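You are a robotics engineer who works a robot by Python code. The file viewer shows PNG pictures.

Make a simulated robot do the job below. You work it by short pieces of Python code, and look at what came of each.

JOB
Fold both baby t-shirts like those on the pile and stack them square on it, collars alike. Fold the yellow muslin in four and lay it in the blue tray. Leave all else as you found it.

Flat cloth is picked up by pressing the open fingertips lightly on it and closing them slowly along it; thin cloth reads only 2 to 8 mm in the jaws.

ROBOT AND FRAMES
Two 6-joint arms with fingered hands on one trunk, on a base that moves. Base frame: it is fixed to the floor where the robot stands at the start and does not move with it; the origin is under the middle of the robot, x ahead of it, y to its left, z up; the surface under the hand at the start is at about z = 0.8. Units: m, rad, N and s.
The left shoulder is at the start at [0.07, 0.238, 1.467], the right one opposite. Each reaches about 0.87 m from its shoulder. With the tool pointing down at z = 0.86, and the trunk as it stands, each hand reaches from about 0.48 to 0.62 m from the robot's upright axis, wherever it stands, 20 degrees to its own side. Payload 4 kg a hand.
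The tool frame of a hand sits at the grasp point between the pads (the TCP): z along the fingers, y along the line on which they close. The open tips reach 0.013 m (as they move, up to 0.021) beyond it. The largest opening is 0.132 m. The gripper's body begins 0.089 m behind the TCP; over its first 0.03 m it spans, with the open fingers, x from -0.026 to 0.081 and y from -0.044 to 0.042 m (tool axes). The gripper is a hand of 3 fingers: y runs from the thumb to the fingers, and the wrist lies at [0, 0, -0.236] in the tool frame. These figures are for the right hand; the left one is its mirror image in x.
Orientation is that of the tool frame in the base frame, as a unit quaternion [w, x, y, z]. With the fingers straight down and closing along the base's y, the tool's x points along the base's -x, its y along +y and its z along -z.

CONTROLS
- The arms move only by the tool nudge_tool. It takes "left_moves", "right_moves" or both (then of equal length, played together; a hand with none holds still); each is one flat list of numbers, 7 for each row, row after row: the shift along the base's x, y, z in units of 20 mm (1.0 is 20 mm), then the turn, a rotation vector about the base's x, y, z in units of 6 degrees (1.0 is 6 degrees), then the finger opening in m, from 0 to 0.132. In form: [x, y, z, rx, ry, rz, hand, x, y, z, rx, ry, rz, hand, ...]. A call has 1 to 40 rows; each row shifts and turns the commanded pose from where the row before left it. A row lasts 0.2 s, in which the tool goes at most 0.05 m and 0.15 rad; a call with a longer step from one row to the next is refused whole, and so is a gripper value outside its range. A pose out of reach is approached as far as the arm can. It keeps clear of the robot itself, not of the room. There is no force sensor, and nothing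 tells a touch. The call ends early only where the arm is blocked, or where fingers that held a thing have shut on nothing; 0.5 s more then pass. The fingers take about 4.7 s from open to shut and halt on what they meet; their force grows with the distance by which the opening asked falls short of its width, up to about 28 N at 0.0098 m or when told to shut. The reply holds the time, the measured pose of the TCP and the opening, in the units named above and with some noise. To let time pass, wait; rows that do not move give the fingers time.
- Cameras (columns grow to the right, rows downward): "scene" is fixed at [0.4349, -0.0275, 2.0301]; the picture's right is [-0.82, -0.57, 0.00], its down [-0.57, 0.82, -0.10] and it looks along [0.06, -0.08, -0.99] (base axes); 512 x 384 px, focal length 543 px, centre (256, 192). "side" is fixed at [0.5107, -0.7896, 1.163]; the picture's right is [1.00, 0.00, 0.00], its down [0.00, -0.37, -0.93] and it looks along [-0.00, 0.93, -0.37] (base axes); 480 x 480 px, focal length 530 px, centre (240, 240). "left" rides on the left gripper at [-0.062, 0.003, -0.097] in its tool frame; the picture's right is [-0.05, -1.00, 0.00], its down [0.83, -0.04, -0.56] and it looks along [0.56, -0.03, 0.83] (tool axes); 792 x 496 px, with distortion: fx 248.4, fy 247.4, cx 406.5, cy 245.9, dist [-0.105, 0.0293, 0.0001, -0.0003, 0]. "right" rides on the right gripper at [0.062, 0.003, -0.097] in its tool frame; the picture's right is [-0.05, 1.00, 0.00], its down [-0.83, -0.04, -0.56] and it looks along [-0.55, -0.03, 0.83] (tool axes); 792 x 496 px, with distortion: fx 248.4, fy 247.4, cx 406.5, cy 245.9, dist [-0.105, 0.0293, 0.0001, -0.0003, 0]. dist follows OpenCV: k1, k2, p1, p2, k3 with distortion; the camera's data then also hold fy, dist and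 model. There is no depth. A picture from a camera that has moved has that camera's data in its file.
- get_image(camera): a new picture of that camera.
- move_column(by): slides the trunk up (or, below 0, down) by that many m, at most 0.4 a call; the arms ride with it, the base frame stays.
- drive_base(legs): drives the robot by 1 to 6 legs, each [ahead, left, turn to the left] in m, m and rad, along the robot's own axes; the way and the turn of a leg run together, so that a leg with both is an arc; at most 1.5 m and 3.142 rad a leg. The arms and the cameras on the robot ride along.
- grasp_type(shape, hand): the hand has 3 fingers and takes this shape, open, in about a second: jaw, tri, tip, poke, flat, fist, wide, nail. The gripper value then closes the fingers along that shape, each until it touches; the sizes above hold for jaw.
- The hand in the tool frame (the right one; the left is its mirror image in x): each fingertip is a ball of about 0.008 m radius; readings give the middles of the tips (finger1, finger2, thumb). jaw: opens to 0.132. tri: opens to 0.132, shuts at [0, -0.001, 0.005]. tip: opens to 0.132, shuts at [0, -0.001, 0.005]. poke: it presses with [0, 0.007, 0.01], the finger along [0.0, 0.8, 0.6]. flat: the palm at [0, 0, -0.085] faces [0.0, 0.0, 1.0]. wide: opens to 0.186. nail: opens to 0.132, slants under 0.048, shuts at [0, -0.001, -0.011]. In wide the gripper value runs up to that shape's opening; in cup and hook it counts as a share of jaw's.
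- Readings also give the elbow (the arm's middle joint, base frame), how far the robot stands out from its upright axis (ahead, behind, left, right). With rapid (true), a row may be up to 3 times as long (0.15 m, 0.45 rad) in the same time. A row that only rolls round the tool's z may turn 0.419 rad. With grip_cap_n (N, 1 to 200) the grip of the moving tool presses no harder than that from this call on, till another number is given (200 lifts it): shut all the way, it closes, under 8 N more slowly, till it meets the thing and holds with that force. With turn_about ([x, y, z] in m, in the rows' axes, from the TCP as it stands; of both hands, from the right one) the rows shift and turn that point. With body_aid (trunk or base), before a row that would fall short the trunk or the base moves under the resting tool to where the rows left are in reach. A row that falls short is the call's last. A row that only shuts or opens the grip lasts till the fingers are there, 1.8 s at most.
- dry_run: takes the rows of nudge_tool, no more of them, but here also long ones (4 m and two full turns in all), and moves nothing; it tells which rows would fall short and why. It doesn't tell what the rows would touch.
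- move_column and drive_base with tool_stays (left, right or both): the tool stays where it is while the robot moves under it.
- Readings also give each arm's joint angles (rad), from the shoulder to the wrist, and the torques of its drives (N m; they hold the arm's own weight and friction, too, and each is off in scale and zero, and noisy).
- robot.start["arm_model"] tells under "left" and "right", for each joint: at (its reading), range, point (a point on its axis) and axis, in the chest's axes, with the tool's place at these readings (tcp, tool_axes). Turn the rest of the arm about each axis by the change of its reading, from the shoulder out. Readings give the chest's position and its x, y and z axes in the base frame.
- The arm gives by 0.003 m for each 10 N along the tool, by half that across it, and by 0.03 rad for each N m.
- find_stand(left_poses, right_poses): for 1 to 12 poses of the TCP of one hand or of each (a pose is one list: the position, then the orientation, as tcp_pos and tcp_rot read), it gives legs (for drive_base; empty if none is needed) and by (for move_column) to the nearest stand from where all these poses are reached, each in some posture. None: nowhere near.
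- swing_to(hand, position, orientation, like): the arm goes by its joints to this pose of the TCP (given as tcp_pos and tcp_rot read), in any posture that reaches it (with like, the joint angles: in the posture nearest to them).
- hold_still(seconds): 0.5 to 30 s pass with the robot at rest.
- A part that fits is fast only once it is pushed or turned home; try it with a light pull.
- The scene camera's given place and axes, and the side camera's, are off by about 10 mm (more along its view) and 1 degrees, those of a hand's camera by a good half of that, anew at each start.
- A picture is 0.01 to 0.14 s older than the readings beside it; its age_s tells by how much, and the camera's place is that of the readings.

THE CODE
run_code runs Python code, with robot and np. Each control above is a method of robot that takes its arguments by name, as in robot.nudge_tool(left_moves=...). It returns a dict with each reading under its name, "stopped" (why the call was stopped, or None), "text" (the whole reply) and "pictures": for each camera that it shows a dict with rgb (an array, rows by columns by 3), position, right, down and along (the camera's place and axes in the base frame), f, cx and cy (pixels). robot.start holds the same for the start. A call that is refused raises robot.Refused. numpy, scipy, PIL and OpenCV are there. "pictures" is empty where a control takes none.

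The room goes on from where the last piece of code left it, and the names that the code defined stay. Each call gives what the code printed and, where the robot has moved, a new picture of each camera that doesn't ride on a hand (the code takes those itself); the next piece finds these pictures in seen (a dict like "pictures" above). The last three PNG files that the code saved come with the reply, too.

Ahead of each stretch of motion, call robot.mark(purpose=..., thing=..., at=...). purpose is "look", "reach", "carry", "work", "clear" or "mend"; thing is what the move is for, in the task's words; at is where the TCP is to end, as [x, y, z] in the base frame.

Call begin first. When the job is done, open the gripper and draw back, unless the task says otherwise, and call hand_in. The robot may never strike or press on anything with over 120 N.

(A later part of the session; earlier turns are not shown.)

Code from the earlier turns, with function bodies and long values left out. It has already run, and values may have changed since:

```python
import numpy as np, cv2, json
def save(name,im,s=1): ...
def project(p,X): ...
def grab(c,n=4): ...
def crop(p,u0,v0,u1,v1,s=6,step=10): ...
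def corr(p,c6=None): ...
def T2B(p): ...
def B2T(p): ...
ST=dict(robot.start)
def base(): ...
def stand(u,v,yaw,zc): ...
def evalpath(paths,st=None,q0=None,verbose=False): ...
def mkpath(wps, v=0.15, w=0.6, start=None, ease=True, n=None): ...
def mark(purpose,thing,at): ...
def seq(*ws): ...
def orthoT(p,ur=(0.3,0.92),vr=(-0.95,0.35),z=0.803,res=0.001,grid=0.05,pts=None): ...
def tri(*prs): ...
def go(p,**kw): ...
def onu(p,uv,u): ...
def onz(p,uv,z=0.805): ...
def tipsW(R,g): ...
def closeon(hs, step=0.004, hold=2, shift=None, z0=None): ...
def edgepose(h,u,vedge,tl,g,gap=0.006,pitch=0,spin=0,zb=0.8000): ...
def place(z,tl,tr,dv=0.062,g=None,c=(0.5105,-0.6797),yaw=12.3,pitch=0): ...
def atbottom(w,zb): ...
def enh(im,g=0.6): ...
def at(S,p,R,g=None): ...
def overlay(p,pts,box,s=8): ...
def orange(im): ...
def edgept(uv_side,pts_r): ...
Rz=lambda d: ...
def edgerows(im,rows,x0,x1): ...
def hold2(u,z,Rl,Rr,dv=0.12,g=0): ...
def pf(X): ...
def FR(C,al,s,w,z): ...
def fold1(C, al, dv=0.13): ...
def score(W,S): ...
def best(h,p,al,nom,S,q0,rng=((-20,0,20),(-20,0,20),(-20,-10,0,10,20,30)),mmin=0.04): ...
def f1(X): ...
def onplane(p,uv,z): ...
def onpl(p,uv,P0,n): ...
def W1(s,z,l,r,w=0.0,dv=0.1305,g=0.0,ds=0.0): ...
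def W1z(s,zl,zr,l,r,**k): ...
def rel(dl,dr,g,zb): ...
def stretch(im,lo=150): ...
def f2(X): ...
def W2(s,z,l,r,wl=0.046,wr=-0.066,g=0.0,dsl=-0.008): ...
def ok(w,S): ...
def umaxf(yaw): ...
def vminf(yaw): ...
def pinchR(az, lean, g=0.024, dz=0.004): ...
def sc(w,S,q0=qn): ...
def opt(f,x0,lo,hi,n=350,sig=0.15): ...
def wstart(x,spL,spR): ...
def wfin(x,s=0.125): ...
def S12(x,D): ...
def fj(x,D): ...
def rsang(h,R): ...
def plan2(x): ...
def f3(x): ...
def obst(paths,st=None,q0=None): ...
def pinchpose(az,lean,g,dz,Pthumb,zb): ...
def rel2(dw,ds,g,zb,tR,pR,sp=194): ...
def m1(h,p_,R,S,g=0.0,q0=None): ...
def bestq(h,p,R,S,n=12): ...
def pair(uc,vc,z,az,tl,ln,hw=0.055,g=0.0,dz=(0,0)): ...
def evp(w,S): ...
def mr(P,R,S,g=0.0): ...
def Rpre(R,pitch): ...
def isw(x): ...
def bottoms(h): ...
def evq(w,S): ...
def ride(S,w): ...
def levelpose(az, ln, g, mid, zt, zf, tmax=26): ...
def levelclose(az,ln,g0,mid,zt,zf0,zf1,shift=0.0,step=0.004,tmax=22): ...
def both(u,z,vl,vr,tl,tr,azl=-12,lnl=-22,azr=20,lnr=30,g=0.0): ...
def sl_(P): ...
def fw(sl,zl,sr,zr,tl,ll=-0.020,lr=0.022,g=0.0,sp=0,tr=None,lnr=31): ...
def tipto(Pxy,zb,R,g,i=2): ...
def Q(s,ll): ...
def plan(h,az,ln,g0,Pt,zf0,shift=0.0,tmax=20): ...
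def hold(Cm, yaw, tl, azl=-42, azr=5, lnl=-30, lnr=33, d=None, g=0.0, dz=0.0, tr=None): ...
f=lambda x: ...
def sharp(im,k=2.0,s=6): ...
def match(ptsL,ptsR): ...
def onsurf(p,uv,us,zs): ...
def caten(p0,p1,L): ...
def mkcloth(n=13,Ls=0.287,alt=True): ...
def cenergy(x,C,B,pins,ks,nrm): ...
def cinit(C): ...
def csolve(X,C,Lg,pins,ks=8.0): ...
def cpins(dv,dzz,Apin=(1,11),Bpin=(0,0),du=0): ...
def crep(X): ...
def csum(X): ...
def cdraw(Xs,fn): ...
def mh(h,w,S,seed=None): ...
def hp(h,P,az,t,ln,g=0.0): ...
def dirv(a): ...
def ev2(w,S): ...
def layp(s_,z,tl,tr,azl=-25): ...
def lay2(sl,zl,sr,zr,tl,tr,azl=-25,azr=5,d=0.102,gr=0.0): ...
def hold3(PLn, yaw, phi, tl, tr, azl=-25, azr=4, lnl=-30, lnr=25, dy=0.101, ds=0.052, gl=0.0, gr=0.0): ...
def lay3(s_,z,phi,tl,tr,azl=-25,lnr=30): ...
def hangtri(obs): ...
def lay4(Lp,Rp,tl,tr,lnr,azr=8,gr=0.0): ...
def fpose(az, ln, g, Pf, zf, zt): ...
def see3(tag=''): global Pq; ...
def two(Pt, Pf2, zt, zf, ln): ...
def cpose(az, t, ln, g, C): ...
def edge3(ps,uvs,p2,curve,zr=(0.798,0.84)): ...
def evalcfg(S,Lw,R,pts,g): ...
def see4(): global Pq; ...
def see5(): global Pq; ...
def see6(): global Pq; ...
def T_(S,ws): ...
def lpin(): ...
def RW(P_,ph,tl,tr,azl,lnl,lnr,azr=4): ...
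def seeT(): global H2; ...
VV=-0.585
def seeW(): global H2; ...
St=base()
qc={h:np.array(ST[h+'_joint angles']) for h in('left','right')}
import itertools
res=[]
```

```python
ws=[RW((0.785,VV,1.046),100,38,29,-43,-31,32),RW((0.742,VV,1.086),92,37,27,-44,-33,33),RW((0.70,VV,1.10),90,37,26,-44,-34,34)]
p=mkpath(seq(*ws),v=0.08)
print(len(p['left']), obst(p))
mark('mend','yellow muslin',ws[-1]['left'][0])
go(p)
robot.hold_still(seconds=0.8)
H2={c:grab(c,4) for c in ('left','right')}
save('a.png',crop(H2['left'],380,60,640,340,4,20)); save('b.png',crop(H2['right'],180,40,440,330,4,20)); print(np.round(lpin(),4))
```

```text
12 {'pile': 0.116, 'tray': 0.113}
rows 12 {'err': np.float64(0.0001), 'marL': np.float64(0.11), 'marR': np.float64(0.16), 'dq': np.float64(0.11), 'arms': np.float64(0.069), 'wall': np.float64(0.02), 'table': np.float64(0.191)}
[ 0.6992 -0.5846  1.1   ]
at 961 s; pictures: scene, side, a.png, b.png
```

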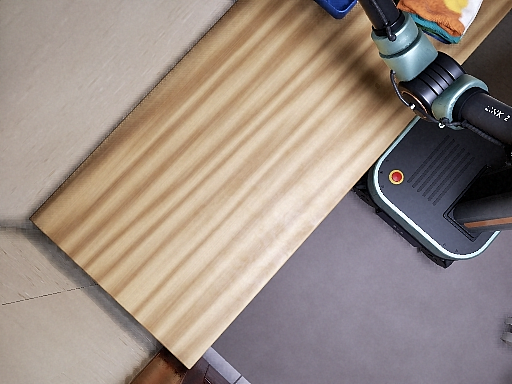

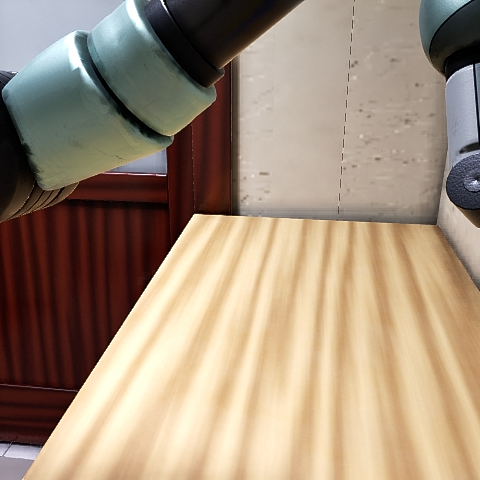

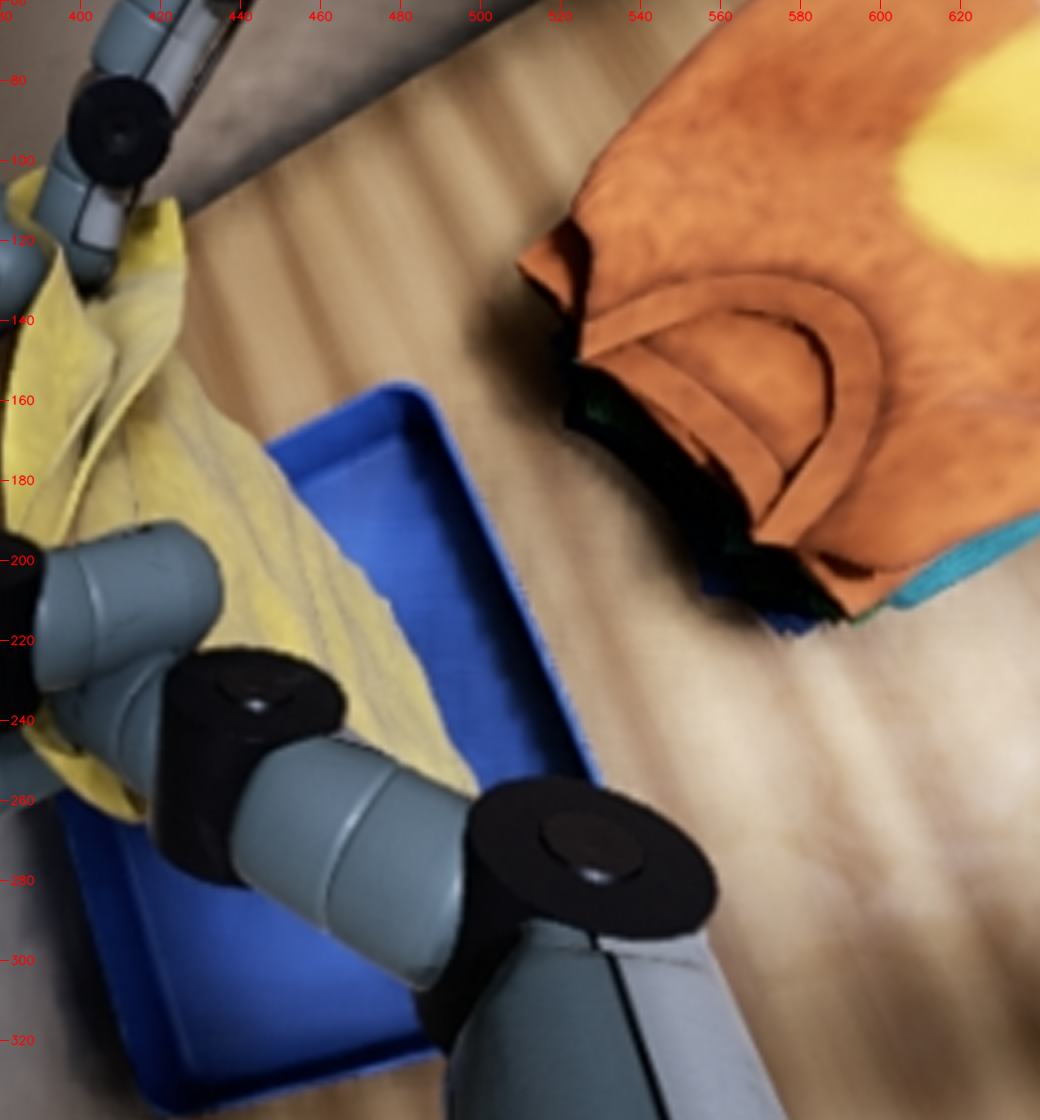

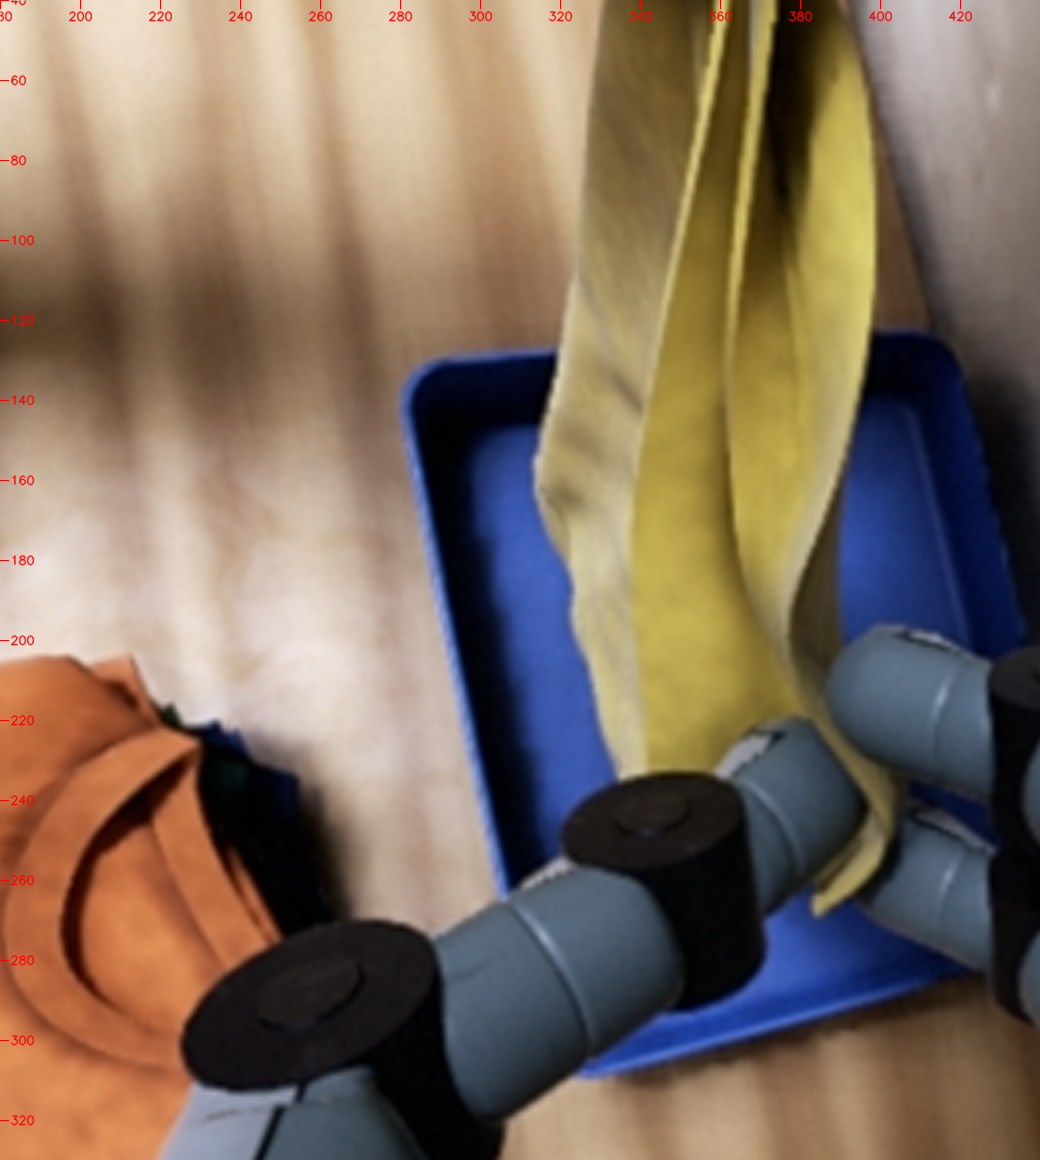

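```python
L_,R_=H2['left'],H2['right']
for z in (0.805,0.82,0.835,0.85):
    print(z,'L',onz(L_,(477,210),z),onz(L_,(499,256),z),'R',onz(R_,(323,192),z),onz(R_,(334,234),z),onz(R_,(314,160),z))
print(f(L_['position']) if False else B2T(np.array(corr(L_)['position'])),B2T(np.array(corr(R_)['position'])))
save('a.png',crop(sharp(L_,1.0,1.5) if False else L_,430,160,520,270,10,10)); save('b.png',crop(R_,295,130,365,245,10,10))
```

```text
0.805 L [ 0.6938 -0.6831  0.805 ] [ 0.6887 -0.5999  0.805 ] R [ 0.6887 -0.5878  0.805 ] [ 0.6909 -0.6515  0.805 ] [ 0.6858 -0.5381  0.805 ]
0.82 L [ 0.6921 -0.678   0.82  ] [ 0.6873 -0.598   0.82  ] R [ 0.6877 -0.5921  0.82  ] [ 0.6898 -0.6532  0.82  ] [ 0.6849 -0.5444  0.82  ]
0.835 L [ 0.6905 -0.673   0.835 ] [ 0.6859 -0.5961  0.835 ] R [ 0.6868 -0.5964  0.835 ] [ 0.6887 -0.6549  0.835 ] [ 0.6841 -0.5508  0.835 ]
0.85 L [ 0.6889 -0.6679  0.85  ] [ 0.6845 -0.5941  0.85  ] R [ 0.6858 -0.6007  0.85  ] [ 0.6877 -0.6566  0.85  ] [ 0.6832 -0.5571  0.85  ]
[ 0.65101654 -0.54853701  1.20335386] [ 0.66471246 -0.69351162  1.1731853 ]
at 961 s; pictures: a.png, b.png
```

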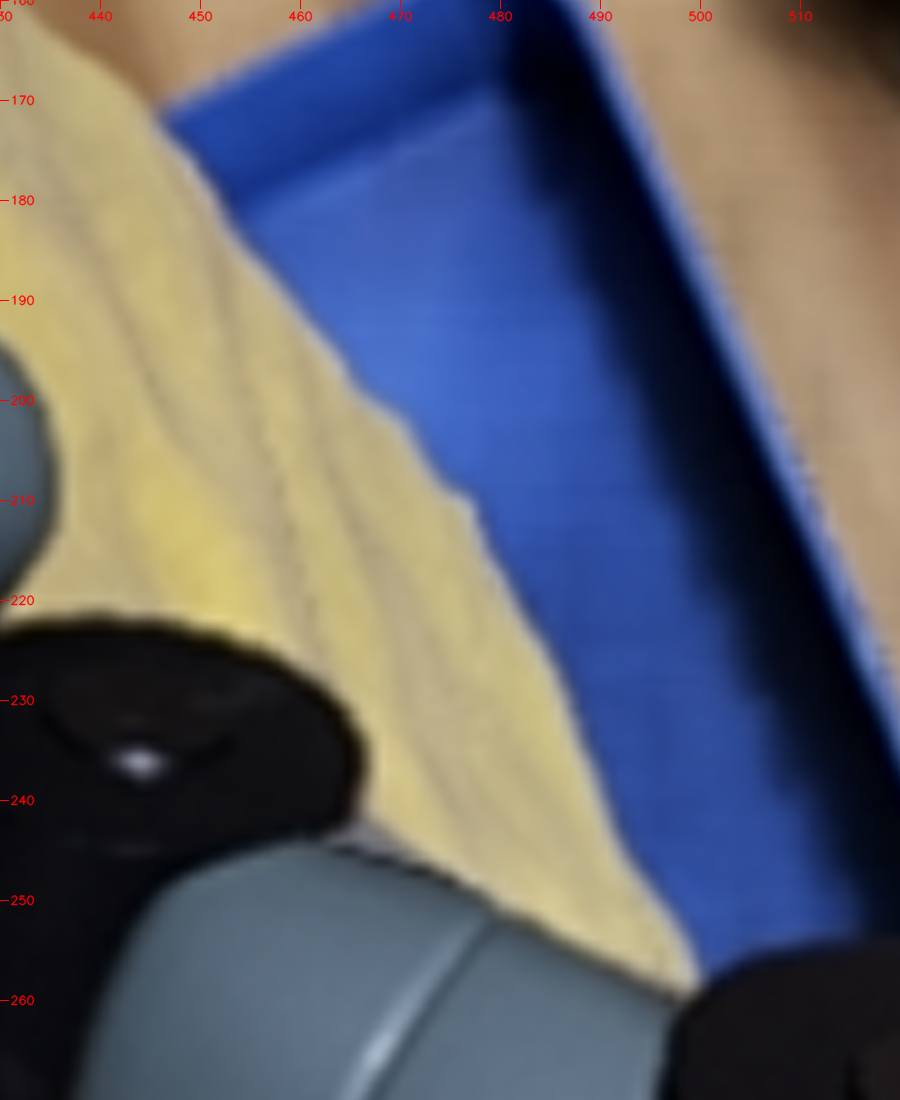

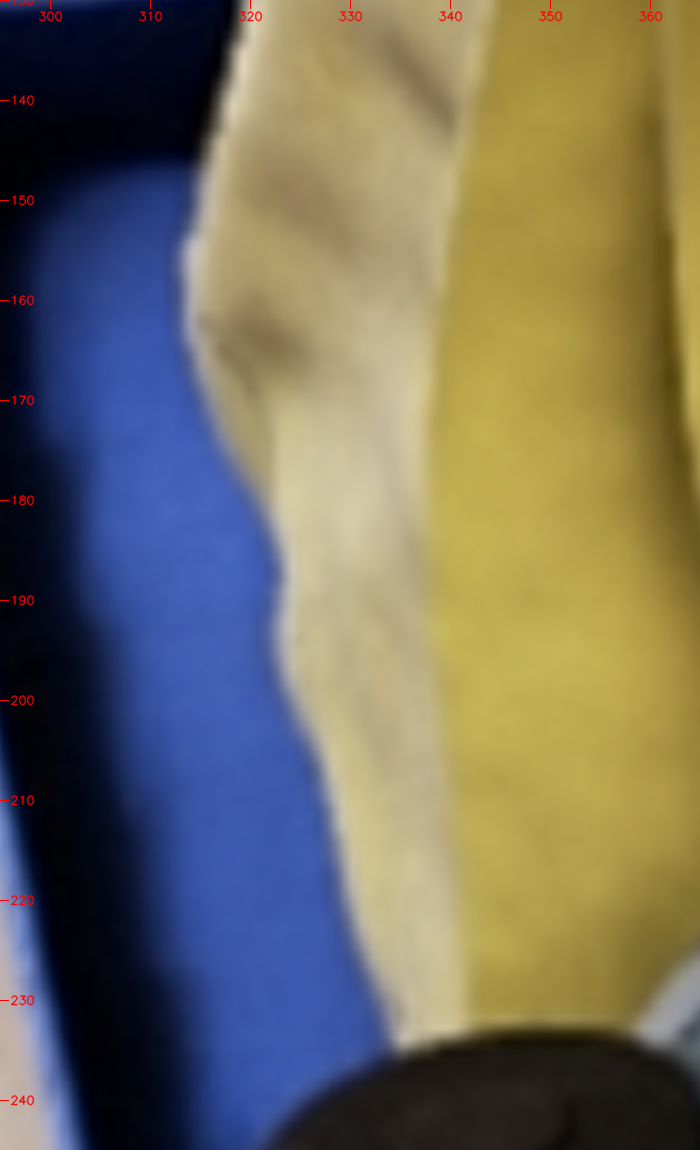

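```python
ws=[RW((0.672,VV,1.092),90,38,26,-44,-34,34),RW((0.676,VV,1.075),90,38,26,-44,-34,34),RW((0.712,VV,1.068),93,37,26,-44,-33,33),RW((0.748,VV,1.042),97,36,26,-43,-32,32)]
p1=mkpath(seq(ws[0]),v=0.05)
p=mkpath(seq(*ws),v=0.06)
print(len(p['left']), obst(p))
mark('work','yellow muslin',ws[-1]['left'][0])
go(p)
H2={c:grab(c,4) for c in ('left','right')}
save('a.png',crop(H2['left'],420,120,600,320,6,10)); save('b.png',crop(H2['right'],220,100,400,300,6,10)); print(np.round(lpin(),4))
```

```text
12 {'pile': 0.116, 'tray': 0.146}
rows 12 {'err': np.float64(0.0002), 'marL': np.float64(0.07), 'marR': np.float64(0.12), 'dq': np.float64(0.07), 'arms': np.float64(0.07), 'wall': np.float64(0.02), 'table': np.float64(0.175)}
[ 0.7472 -0.5843  1.0425]
at 964 s; pictures: scene, side, a.png, b.png
```

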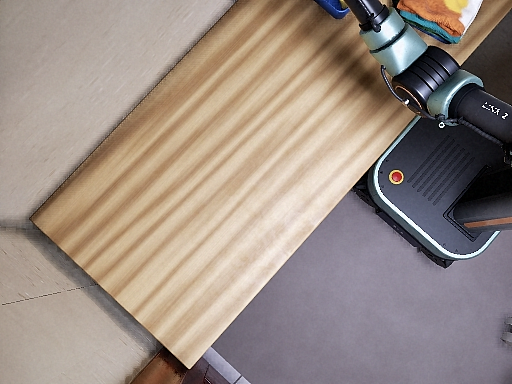

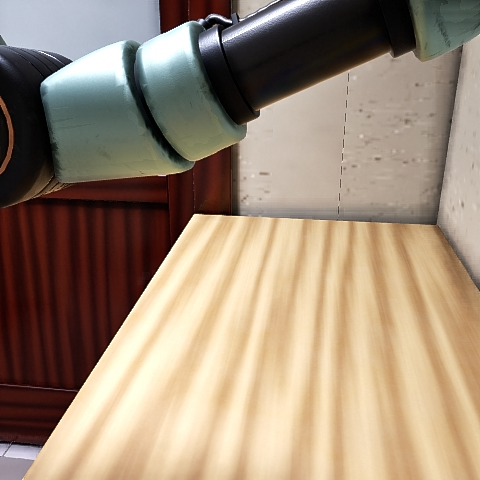

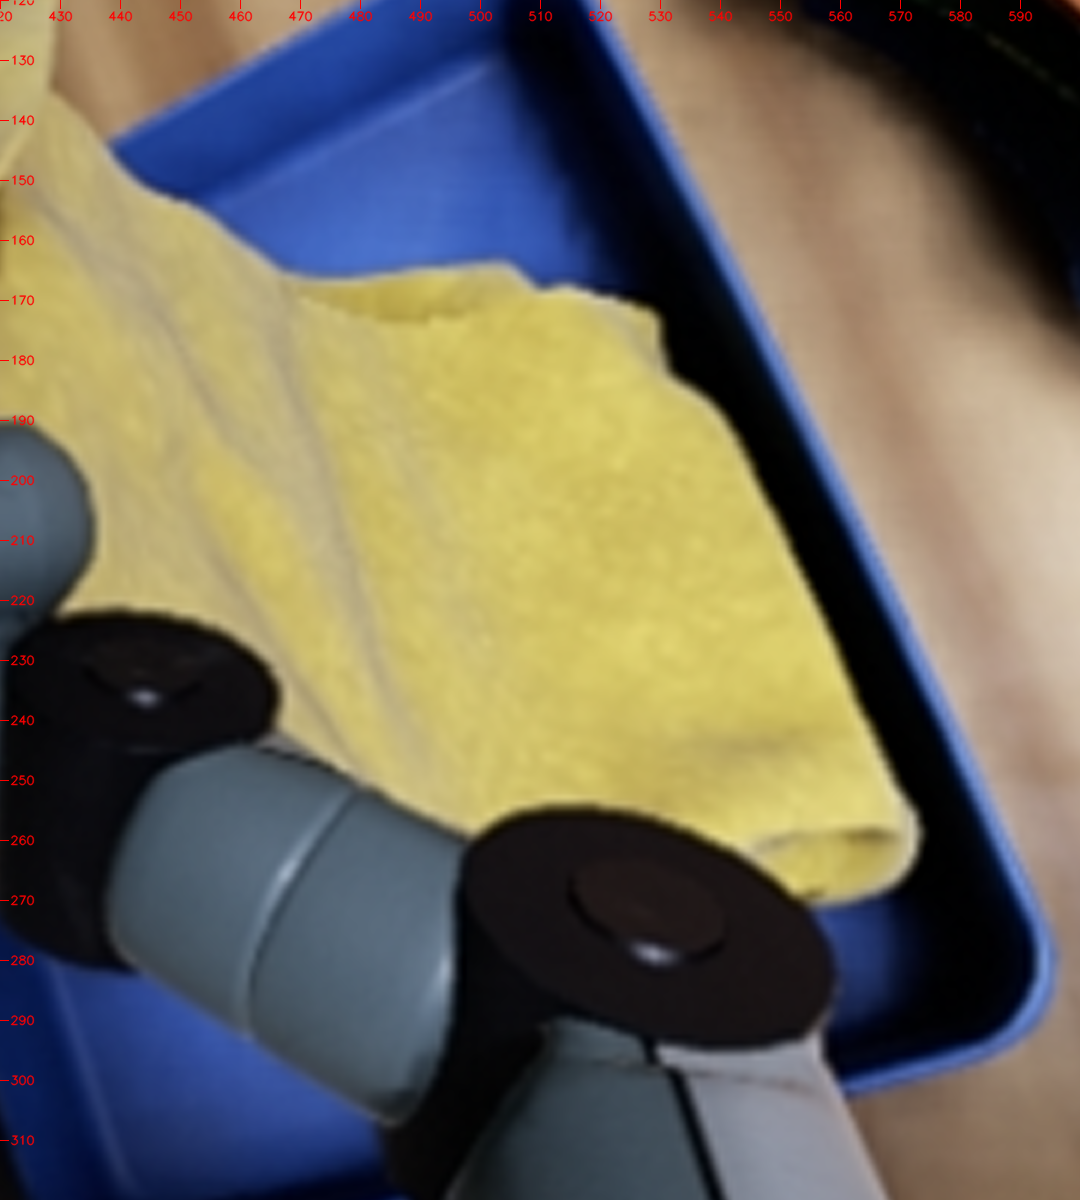

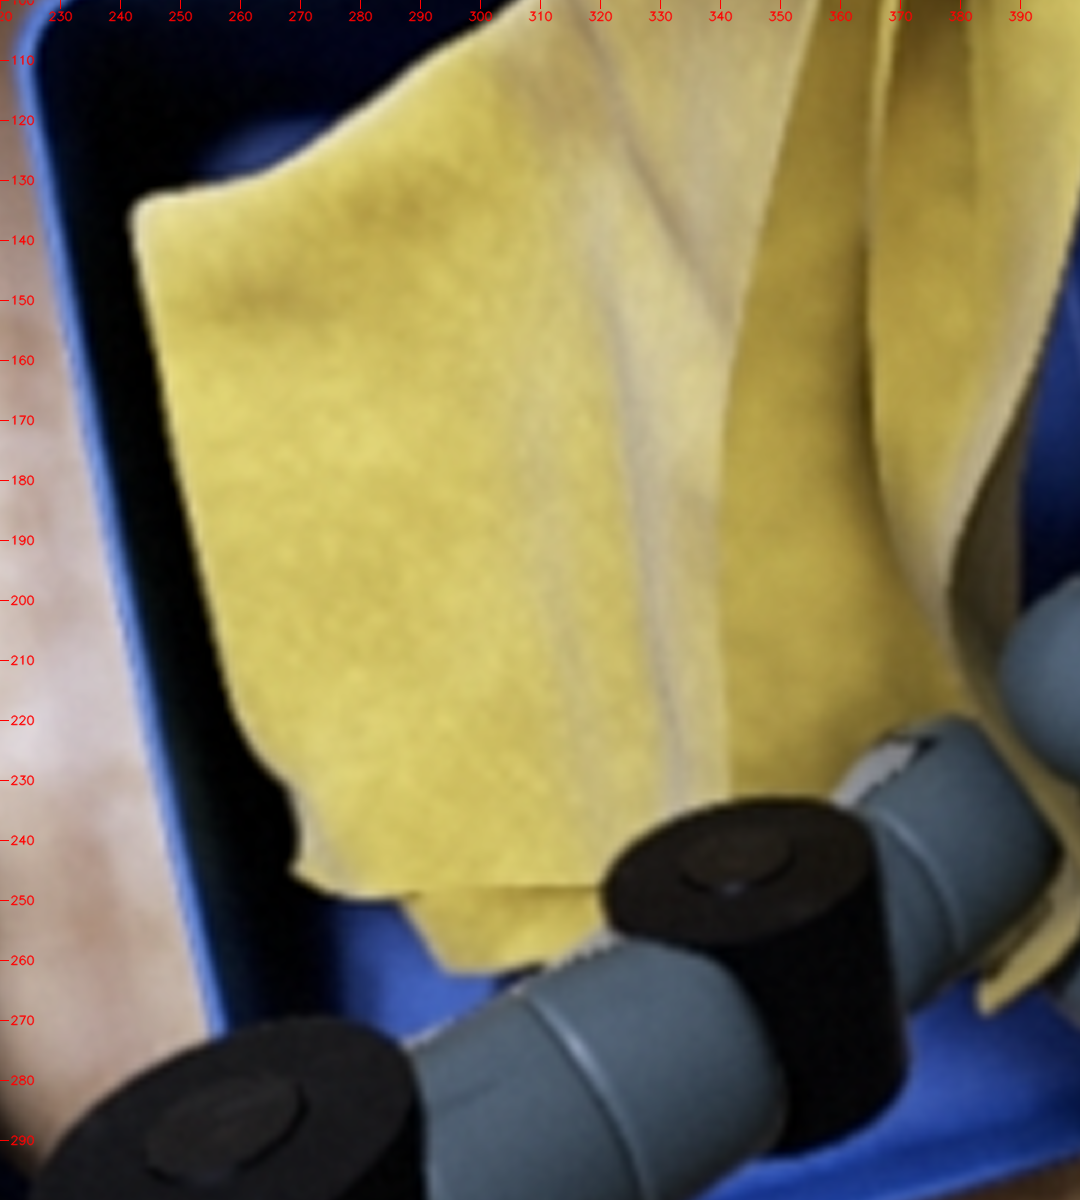

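```python
L_,R_=H2['left'],H2['right']
print('B corner',tri((L_,(530,172)),(R_,(268,245))))
print('crease end',tri((L_,(573,258)),(R_,(242,135))))
print('A bend',tri((L_,(504,164)),(R_,(294,262))))
print('B mid',tri((L_,(540,189)),(R_,(260,221))))
for c,n in ((L_,'a.png'),(R_,'b.png')):
    save(n,orthoT(c,(0.62,0.80),(-0.76,-0.50),0.812,0.00025,0.02))
```

```text
B corner (array([ 0.6593, -0.6642,  0.8253]), array([0., 0.]))
crease end (array([ 0.6594, -0.5507,  0.8428]), array([0.0005, 0.0005]))
A bend (array([ 0.6818, -0.688 ,  0.8276]), array([0.0007, 0.0007]))
B mid (array([ 0.6579, -0.6382,  0.8297]), array([0.0002, 0.0002]))
at 964 s; pictures: a.png, b.png
```

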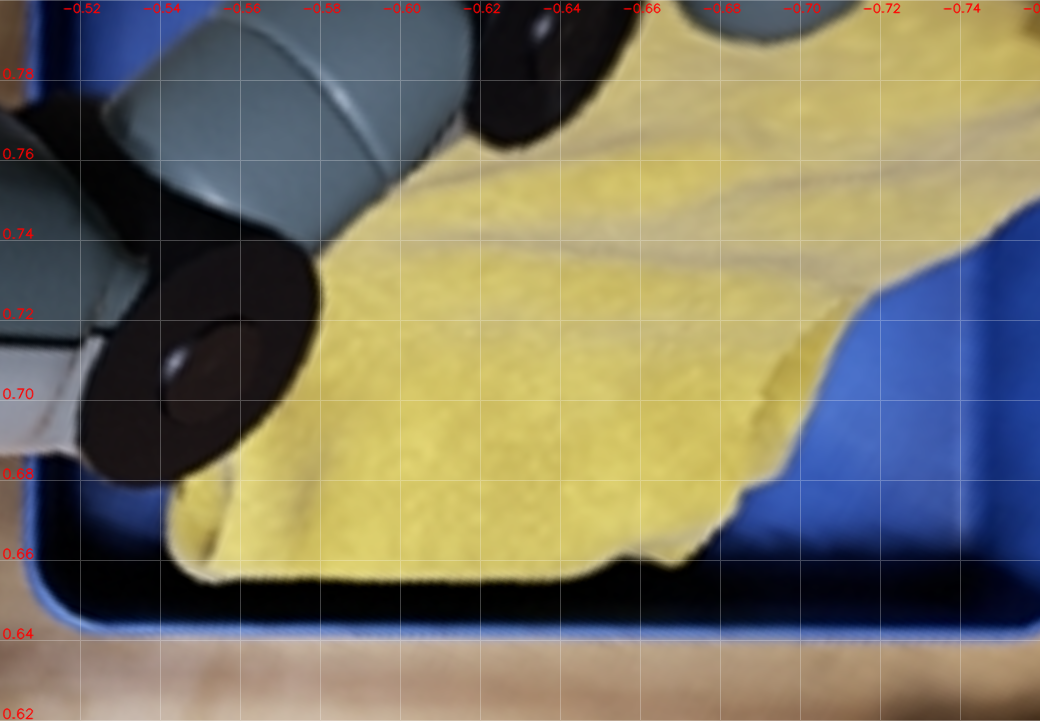

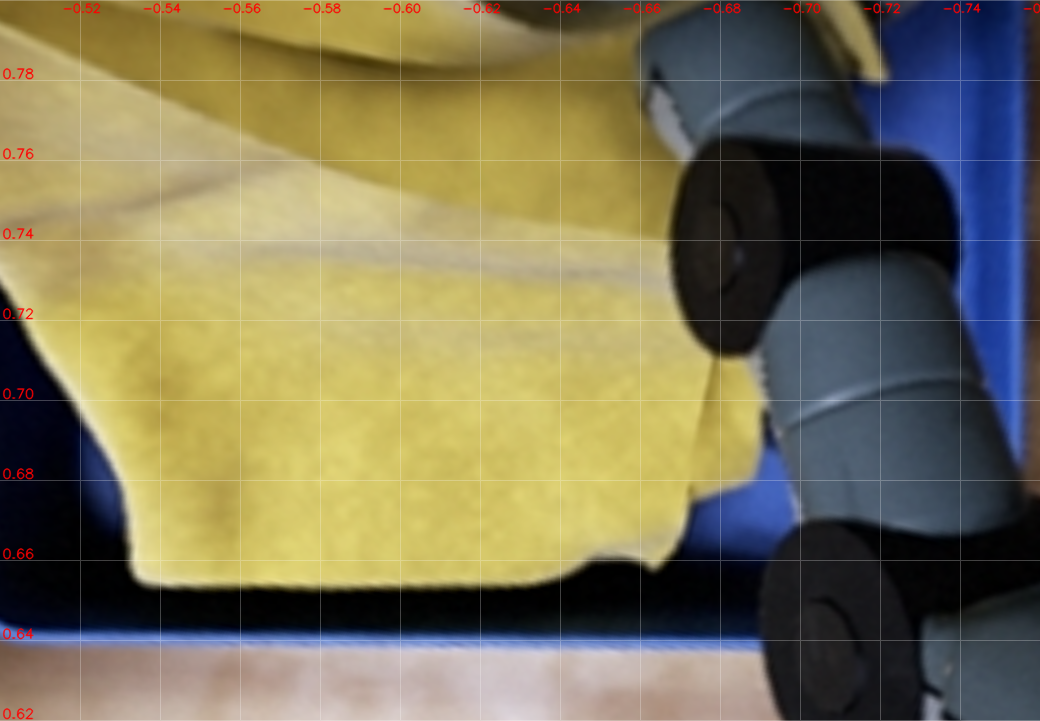

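```python
def seeE():
    global H2,L_,R_
    H2={c:grab(c,4) for c in ('left','right')}; L_,R_=H2['left'],H2['right']
    cl=np.round(project(corr(L_),T2B(np.array([0.70,-0.625,0.815])))).astype(int).ravel(); cr=np.round(project(corr(R_),T2B(np.array([0.70,-0.625,0.815])))).astype(int).ravel()
    cl=(cl//10)*10; cr=(cr//10)*10
    save('a.png',crop(L_,cl[0]-90,max(cl[1]-100,0),min(cl[0]+90,792),cl[1]+100,6,10)); save('b.png',crop(R_,max(cr[0]-90,0),max(cr[1]-100,0),cr[0]+90,cr[1]+100,6,10)); print(np.round(lpin(),4))
w=RW((0.778,VV,1.045),99,36,26,-43,-32,32)
p=mkpath(seq(w),v=0.05)
mark('work','yellow muslin',w['left'][0])
go(p); seeE()
```

```text
rows 5 {'err': np.float64(0.0002), 'marL': np.float64(0.15), 'marR': np.float64(0.17), 'dq': np.float64(0.05), 'arms': np.float64(0.07), 'wall': np.float64(0.02), 'table': np.float64(0.199)}
[ 0.7772 -0.5841  1.045 ]
at 966 s; pictures: scene, side, a.png, b.png
```

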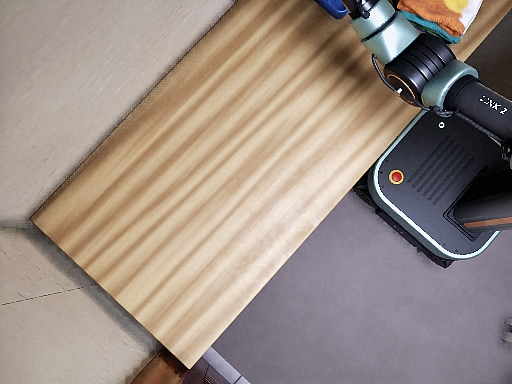

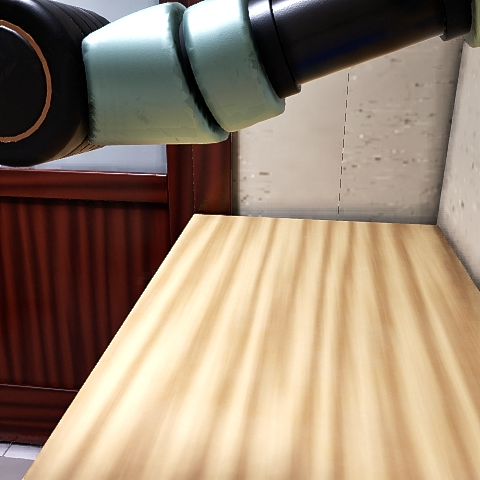

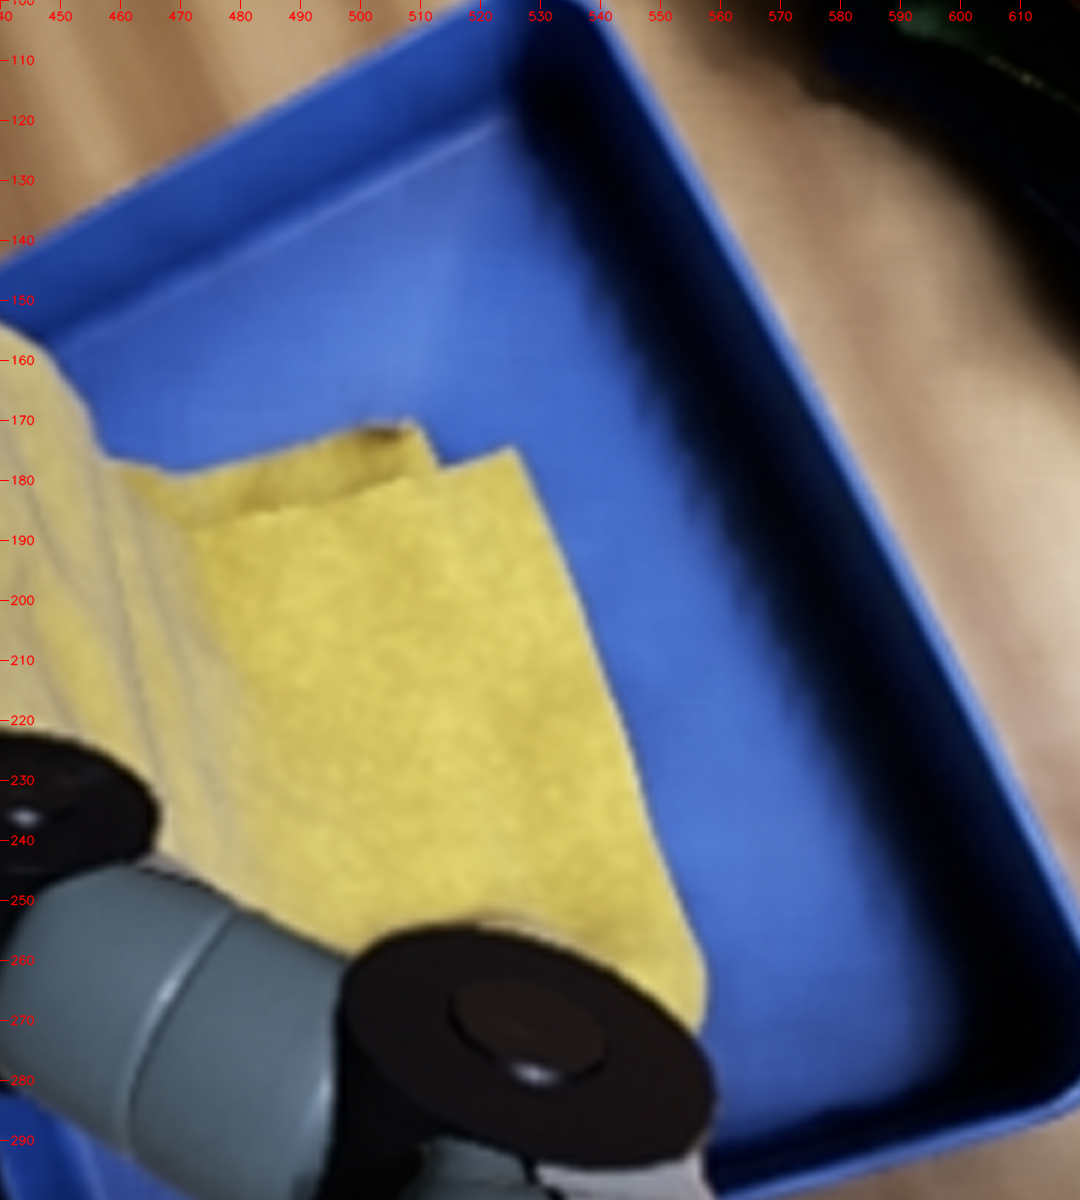

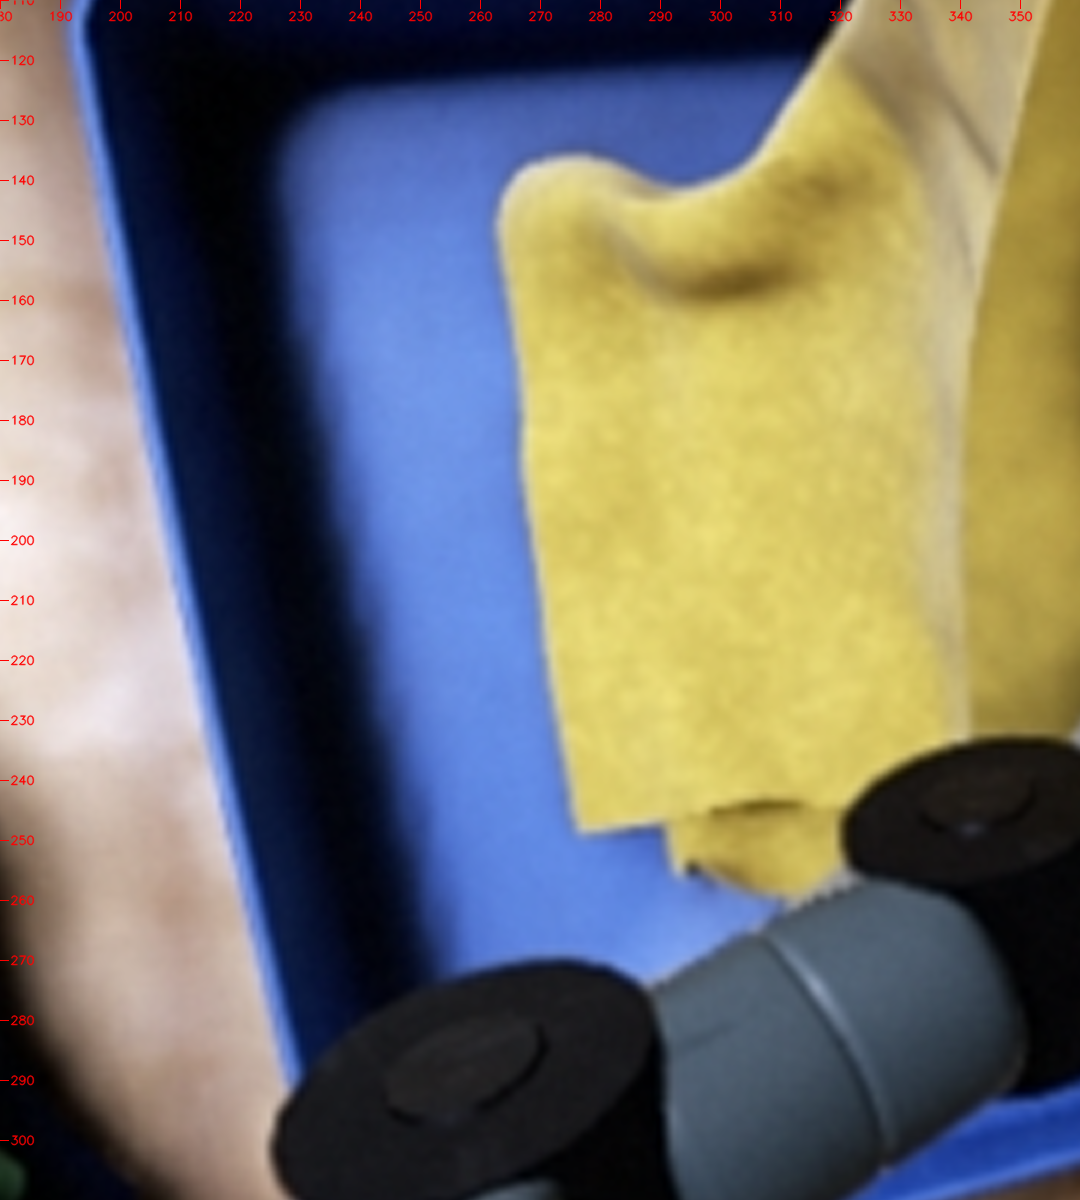

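```python
print('B corner',tri((L_,(525.5,174.5)),(R_,(276.5,248.5))))
print('crease end',tri((L_,(557,268)),(R_,(264,143))))
print('A corner',tri((L_,(509,170)),(R_,(293,256))))
for c,n in ((L_,'a.png'),(R_,'b.png')):
    save(n,orthoT(c,(0.62,0.82),(-0.76,-0.50),0.812,0.00025,0.02))
```

```text
B corner (array([ 0.6934, -0.6686,  0.8133]), array([0., 0.]))
crease end (array([ 0.7044, -0.5451,  0.811 ]), array([0.0005, 0.0005]))
A corner (array([ 0.7095, -0.6811,  0.8208]), array([0.0001, 0.0001]))
at 966 s; pictures: a.png, b.png
```

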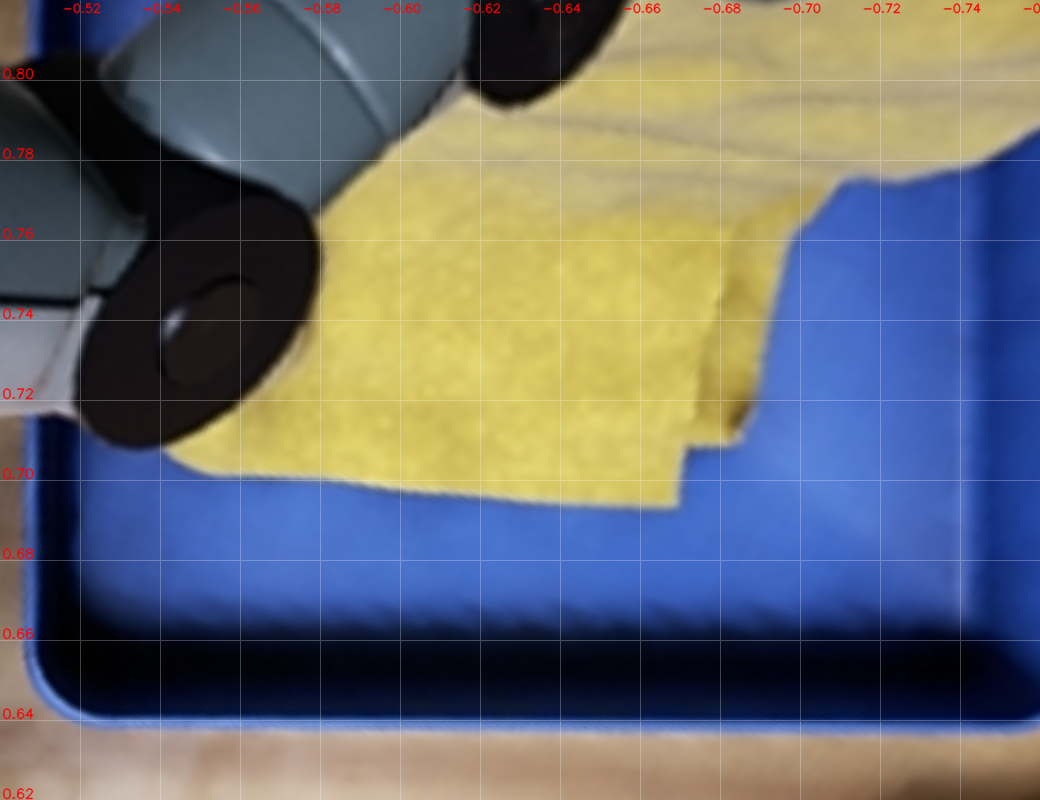

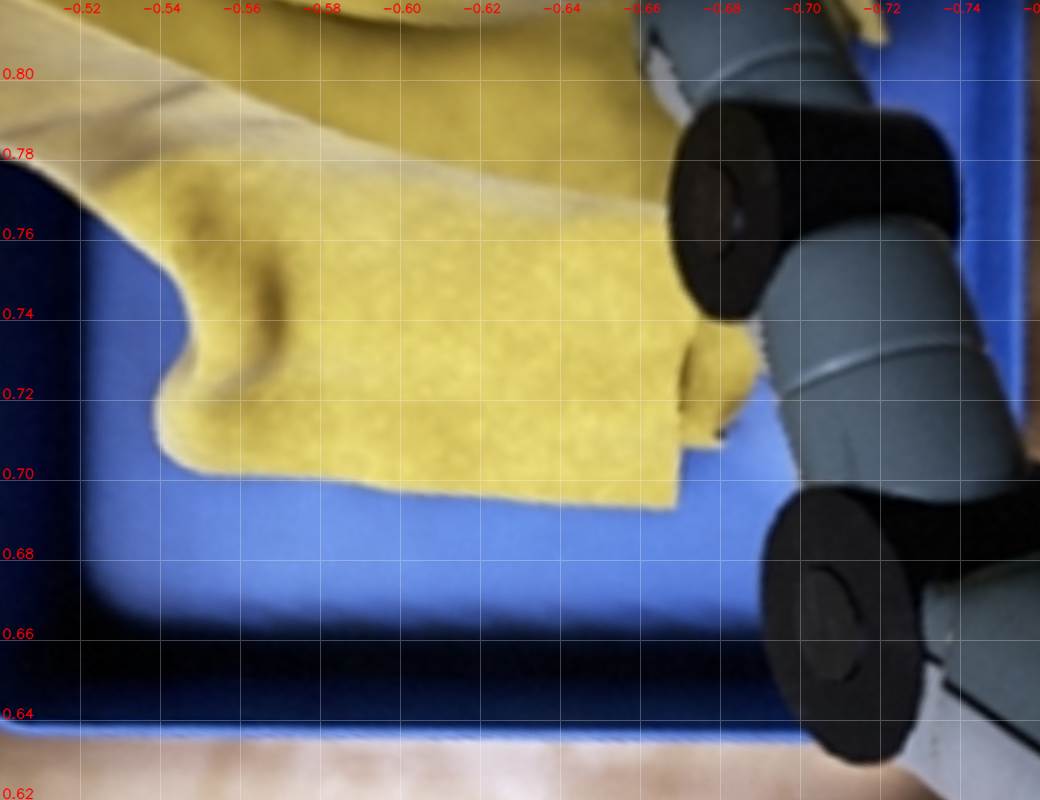

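```python
w=RW((0.792,VV,0.995),93,35,26,-41,-31,31)
p=mkpath(seq(w),v=0.07)
mark('work','yellow muslin',w['left'][0])
go(p); seeE()
for c,n in ((L_,'a.png'),(R_,'b.png')):
    save(n,orthoT(c,(0.62,0.86),(-0.76,-0.50),0.812,0.00025,0.02))
```

```text
rows 5 {'err': np.float64(0.0001), 'marL': np.float64(0.18), 'marR': np.float64(0.2), 'dq': np.float64(0.05), 'arms': np.float64(0.07), 'wall': np.float64(0.02), 'table': np.float64(0.192)}
[ 0.7914 -0.5843  0.995 ]
at 968 s; pictures: scene, side, a.png, b.png
```

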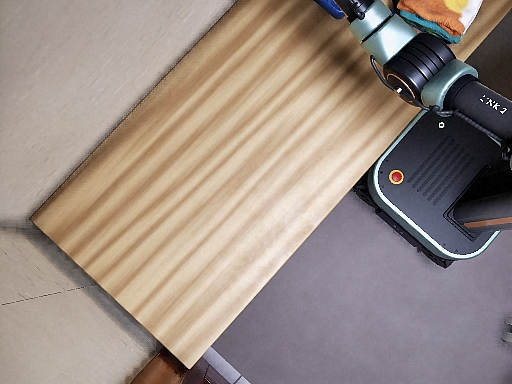

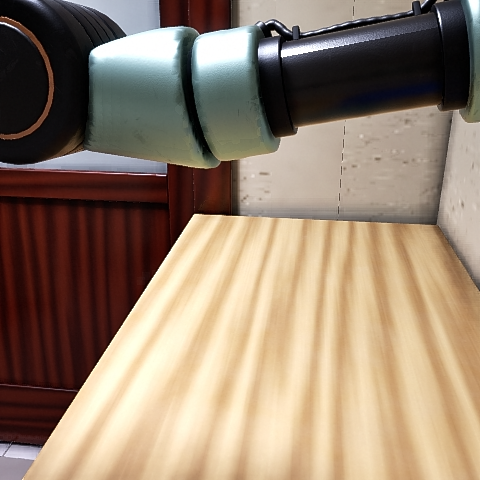

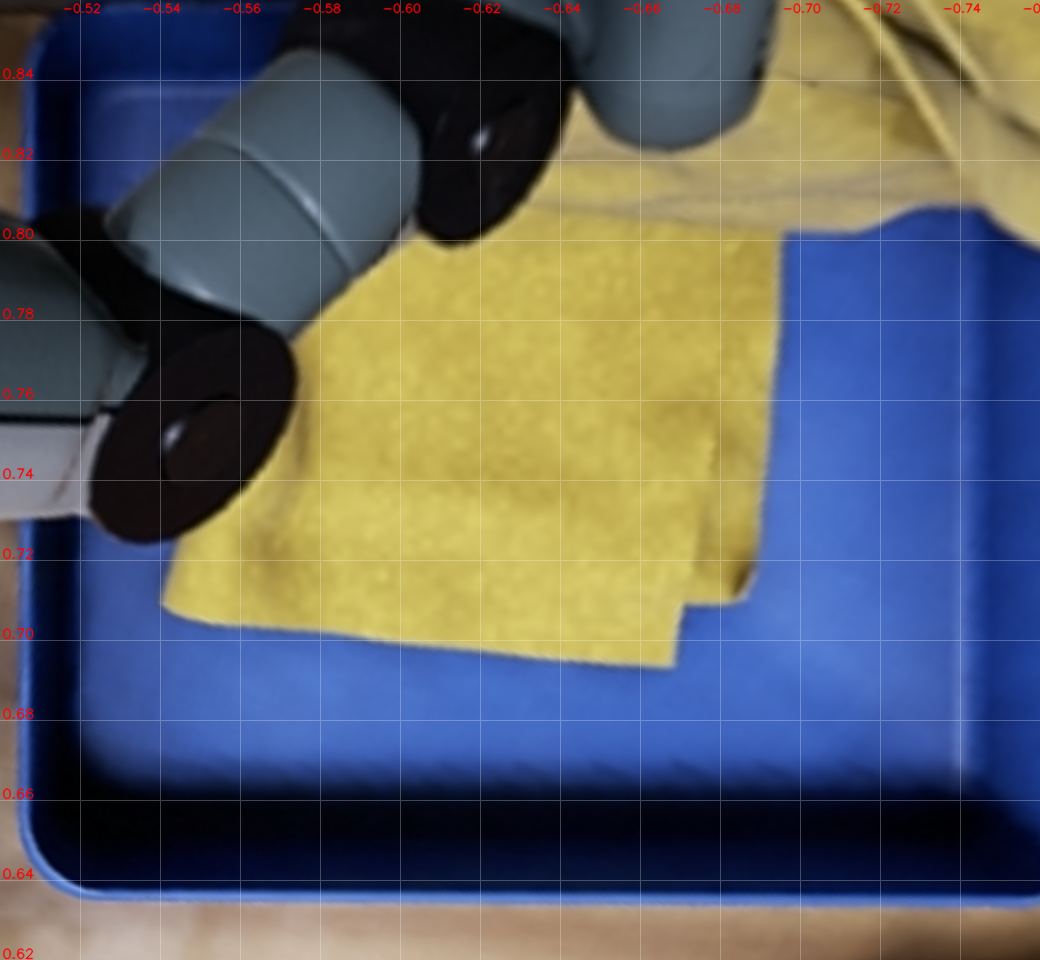

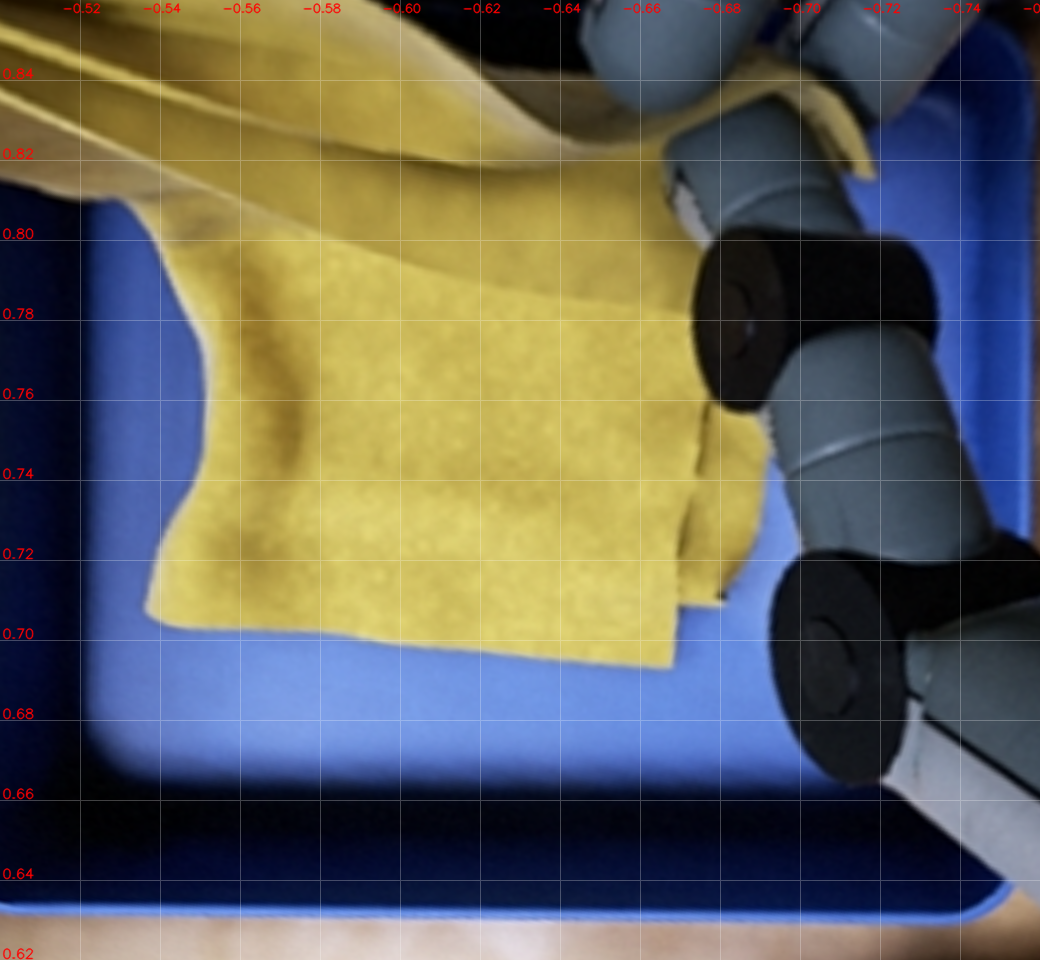

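```python
v=-0.569
St=base(); qc={h:np.array(ST[h+'_joint angles']) for h in('left','right')}
ret=[RW((0.792,-0.578,0.952),82,33,25,-37,-30,30),RW((0.772,v,0.922),64,28,21,-33,-30,28),RW((0.738,v,0.888),42,22,15,-27,-30,25),RW((0.710,v,0.852),20,18,11,-22,-30,22),RW((0.702,v,0.830),5,18,10,-20,-30,20)]
for w in ret: print(ev2(w,St),obst({h:[w[h]] for h in w}))
p=mkpath(seq(*ret[:3]),v=0.07); print(len(p['left']),evalpath(p)[0],obst(p))
```

```text
(0.18, 0.19, 0.0001, 0.069, 0.02, 0.151) {'pile': 0.114, 'tray': 0.059}
(0.16, 0.18, 0.0002, 0.069, 0.02, 0.128) {'pile': 0.112, 'tray': 0.043}
(0.11, 0.16, 0.0, 0.06, 0.02, 0.108) {'pile': 0.107, 'tray': 0.043}
(0.06, 0.14, 0.0, 0.052, 0.02, 0.087) {'pile': 0.089, 'tray': 0.029}
(0.04, 0.13, 0.0001, 0.049, 0.02, 0.072) {'pile': 0.081, 'tray': 0.009}
11 {'err': np.float64(0.0002), 'marL': np.float64(0.11), 'marR': np.float64(0.16), 'dq': np.float64(0.05), 'arms': np.float64(0.061), 'wall': np.float64(0.02), 'table': np.float64(0.108)} {'pile': 0.107, 'tray': 0.043}
at 968 s; pictures: none, as the robot has not moved
```

```python
mark('work','yellow muslin',ret[2]['left'][0])
go(p)
H2={c:grab(c,4) for c in ('left','right')}; L_,R_=H2['left'],H2['right']
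save('a.png',crop(L_,200,0,680,420,2.5,20)); save('b.png',crop(R_,120,0,600,420,2.5,20)); print(np.round(lpin(),4))
```

```text
rows 11 {'err': np.float64(0.0002), 'marL': np.float64(0.11), 'marR': np.float64(0.16), 'dq': np.float64(0.05), 'arms': np.float64(0.061), 'wall': np.float64(0.02), 'table': np.float64(0.108)}
[ 0.7369 -0.5675  0.8882]
at 970 s; pictures: scene, side, a.png, b.png
```

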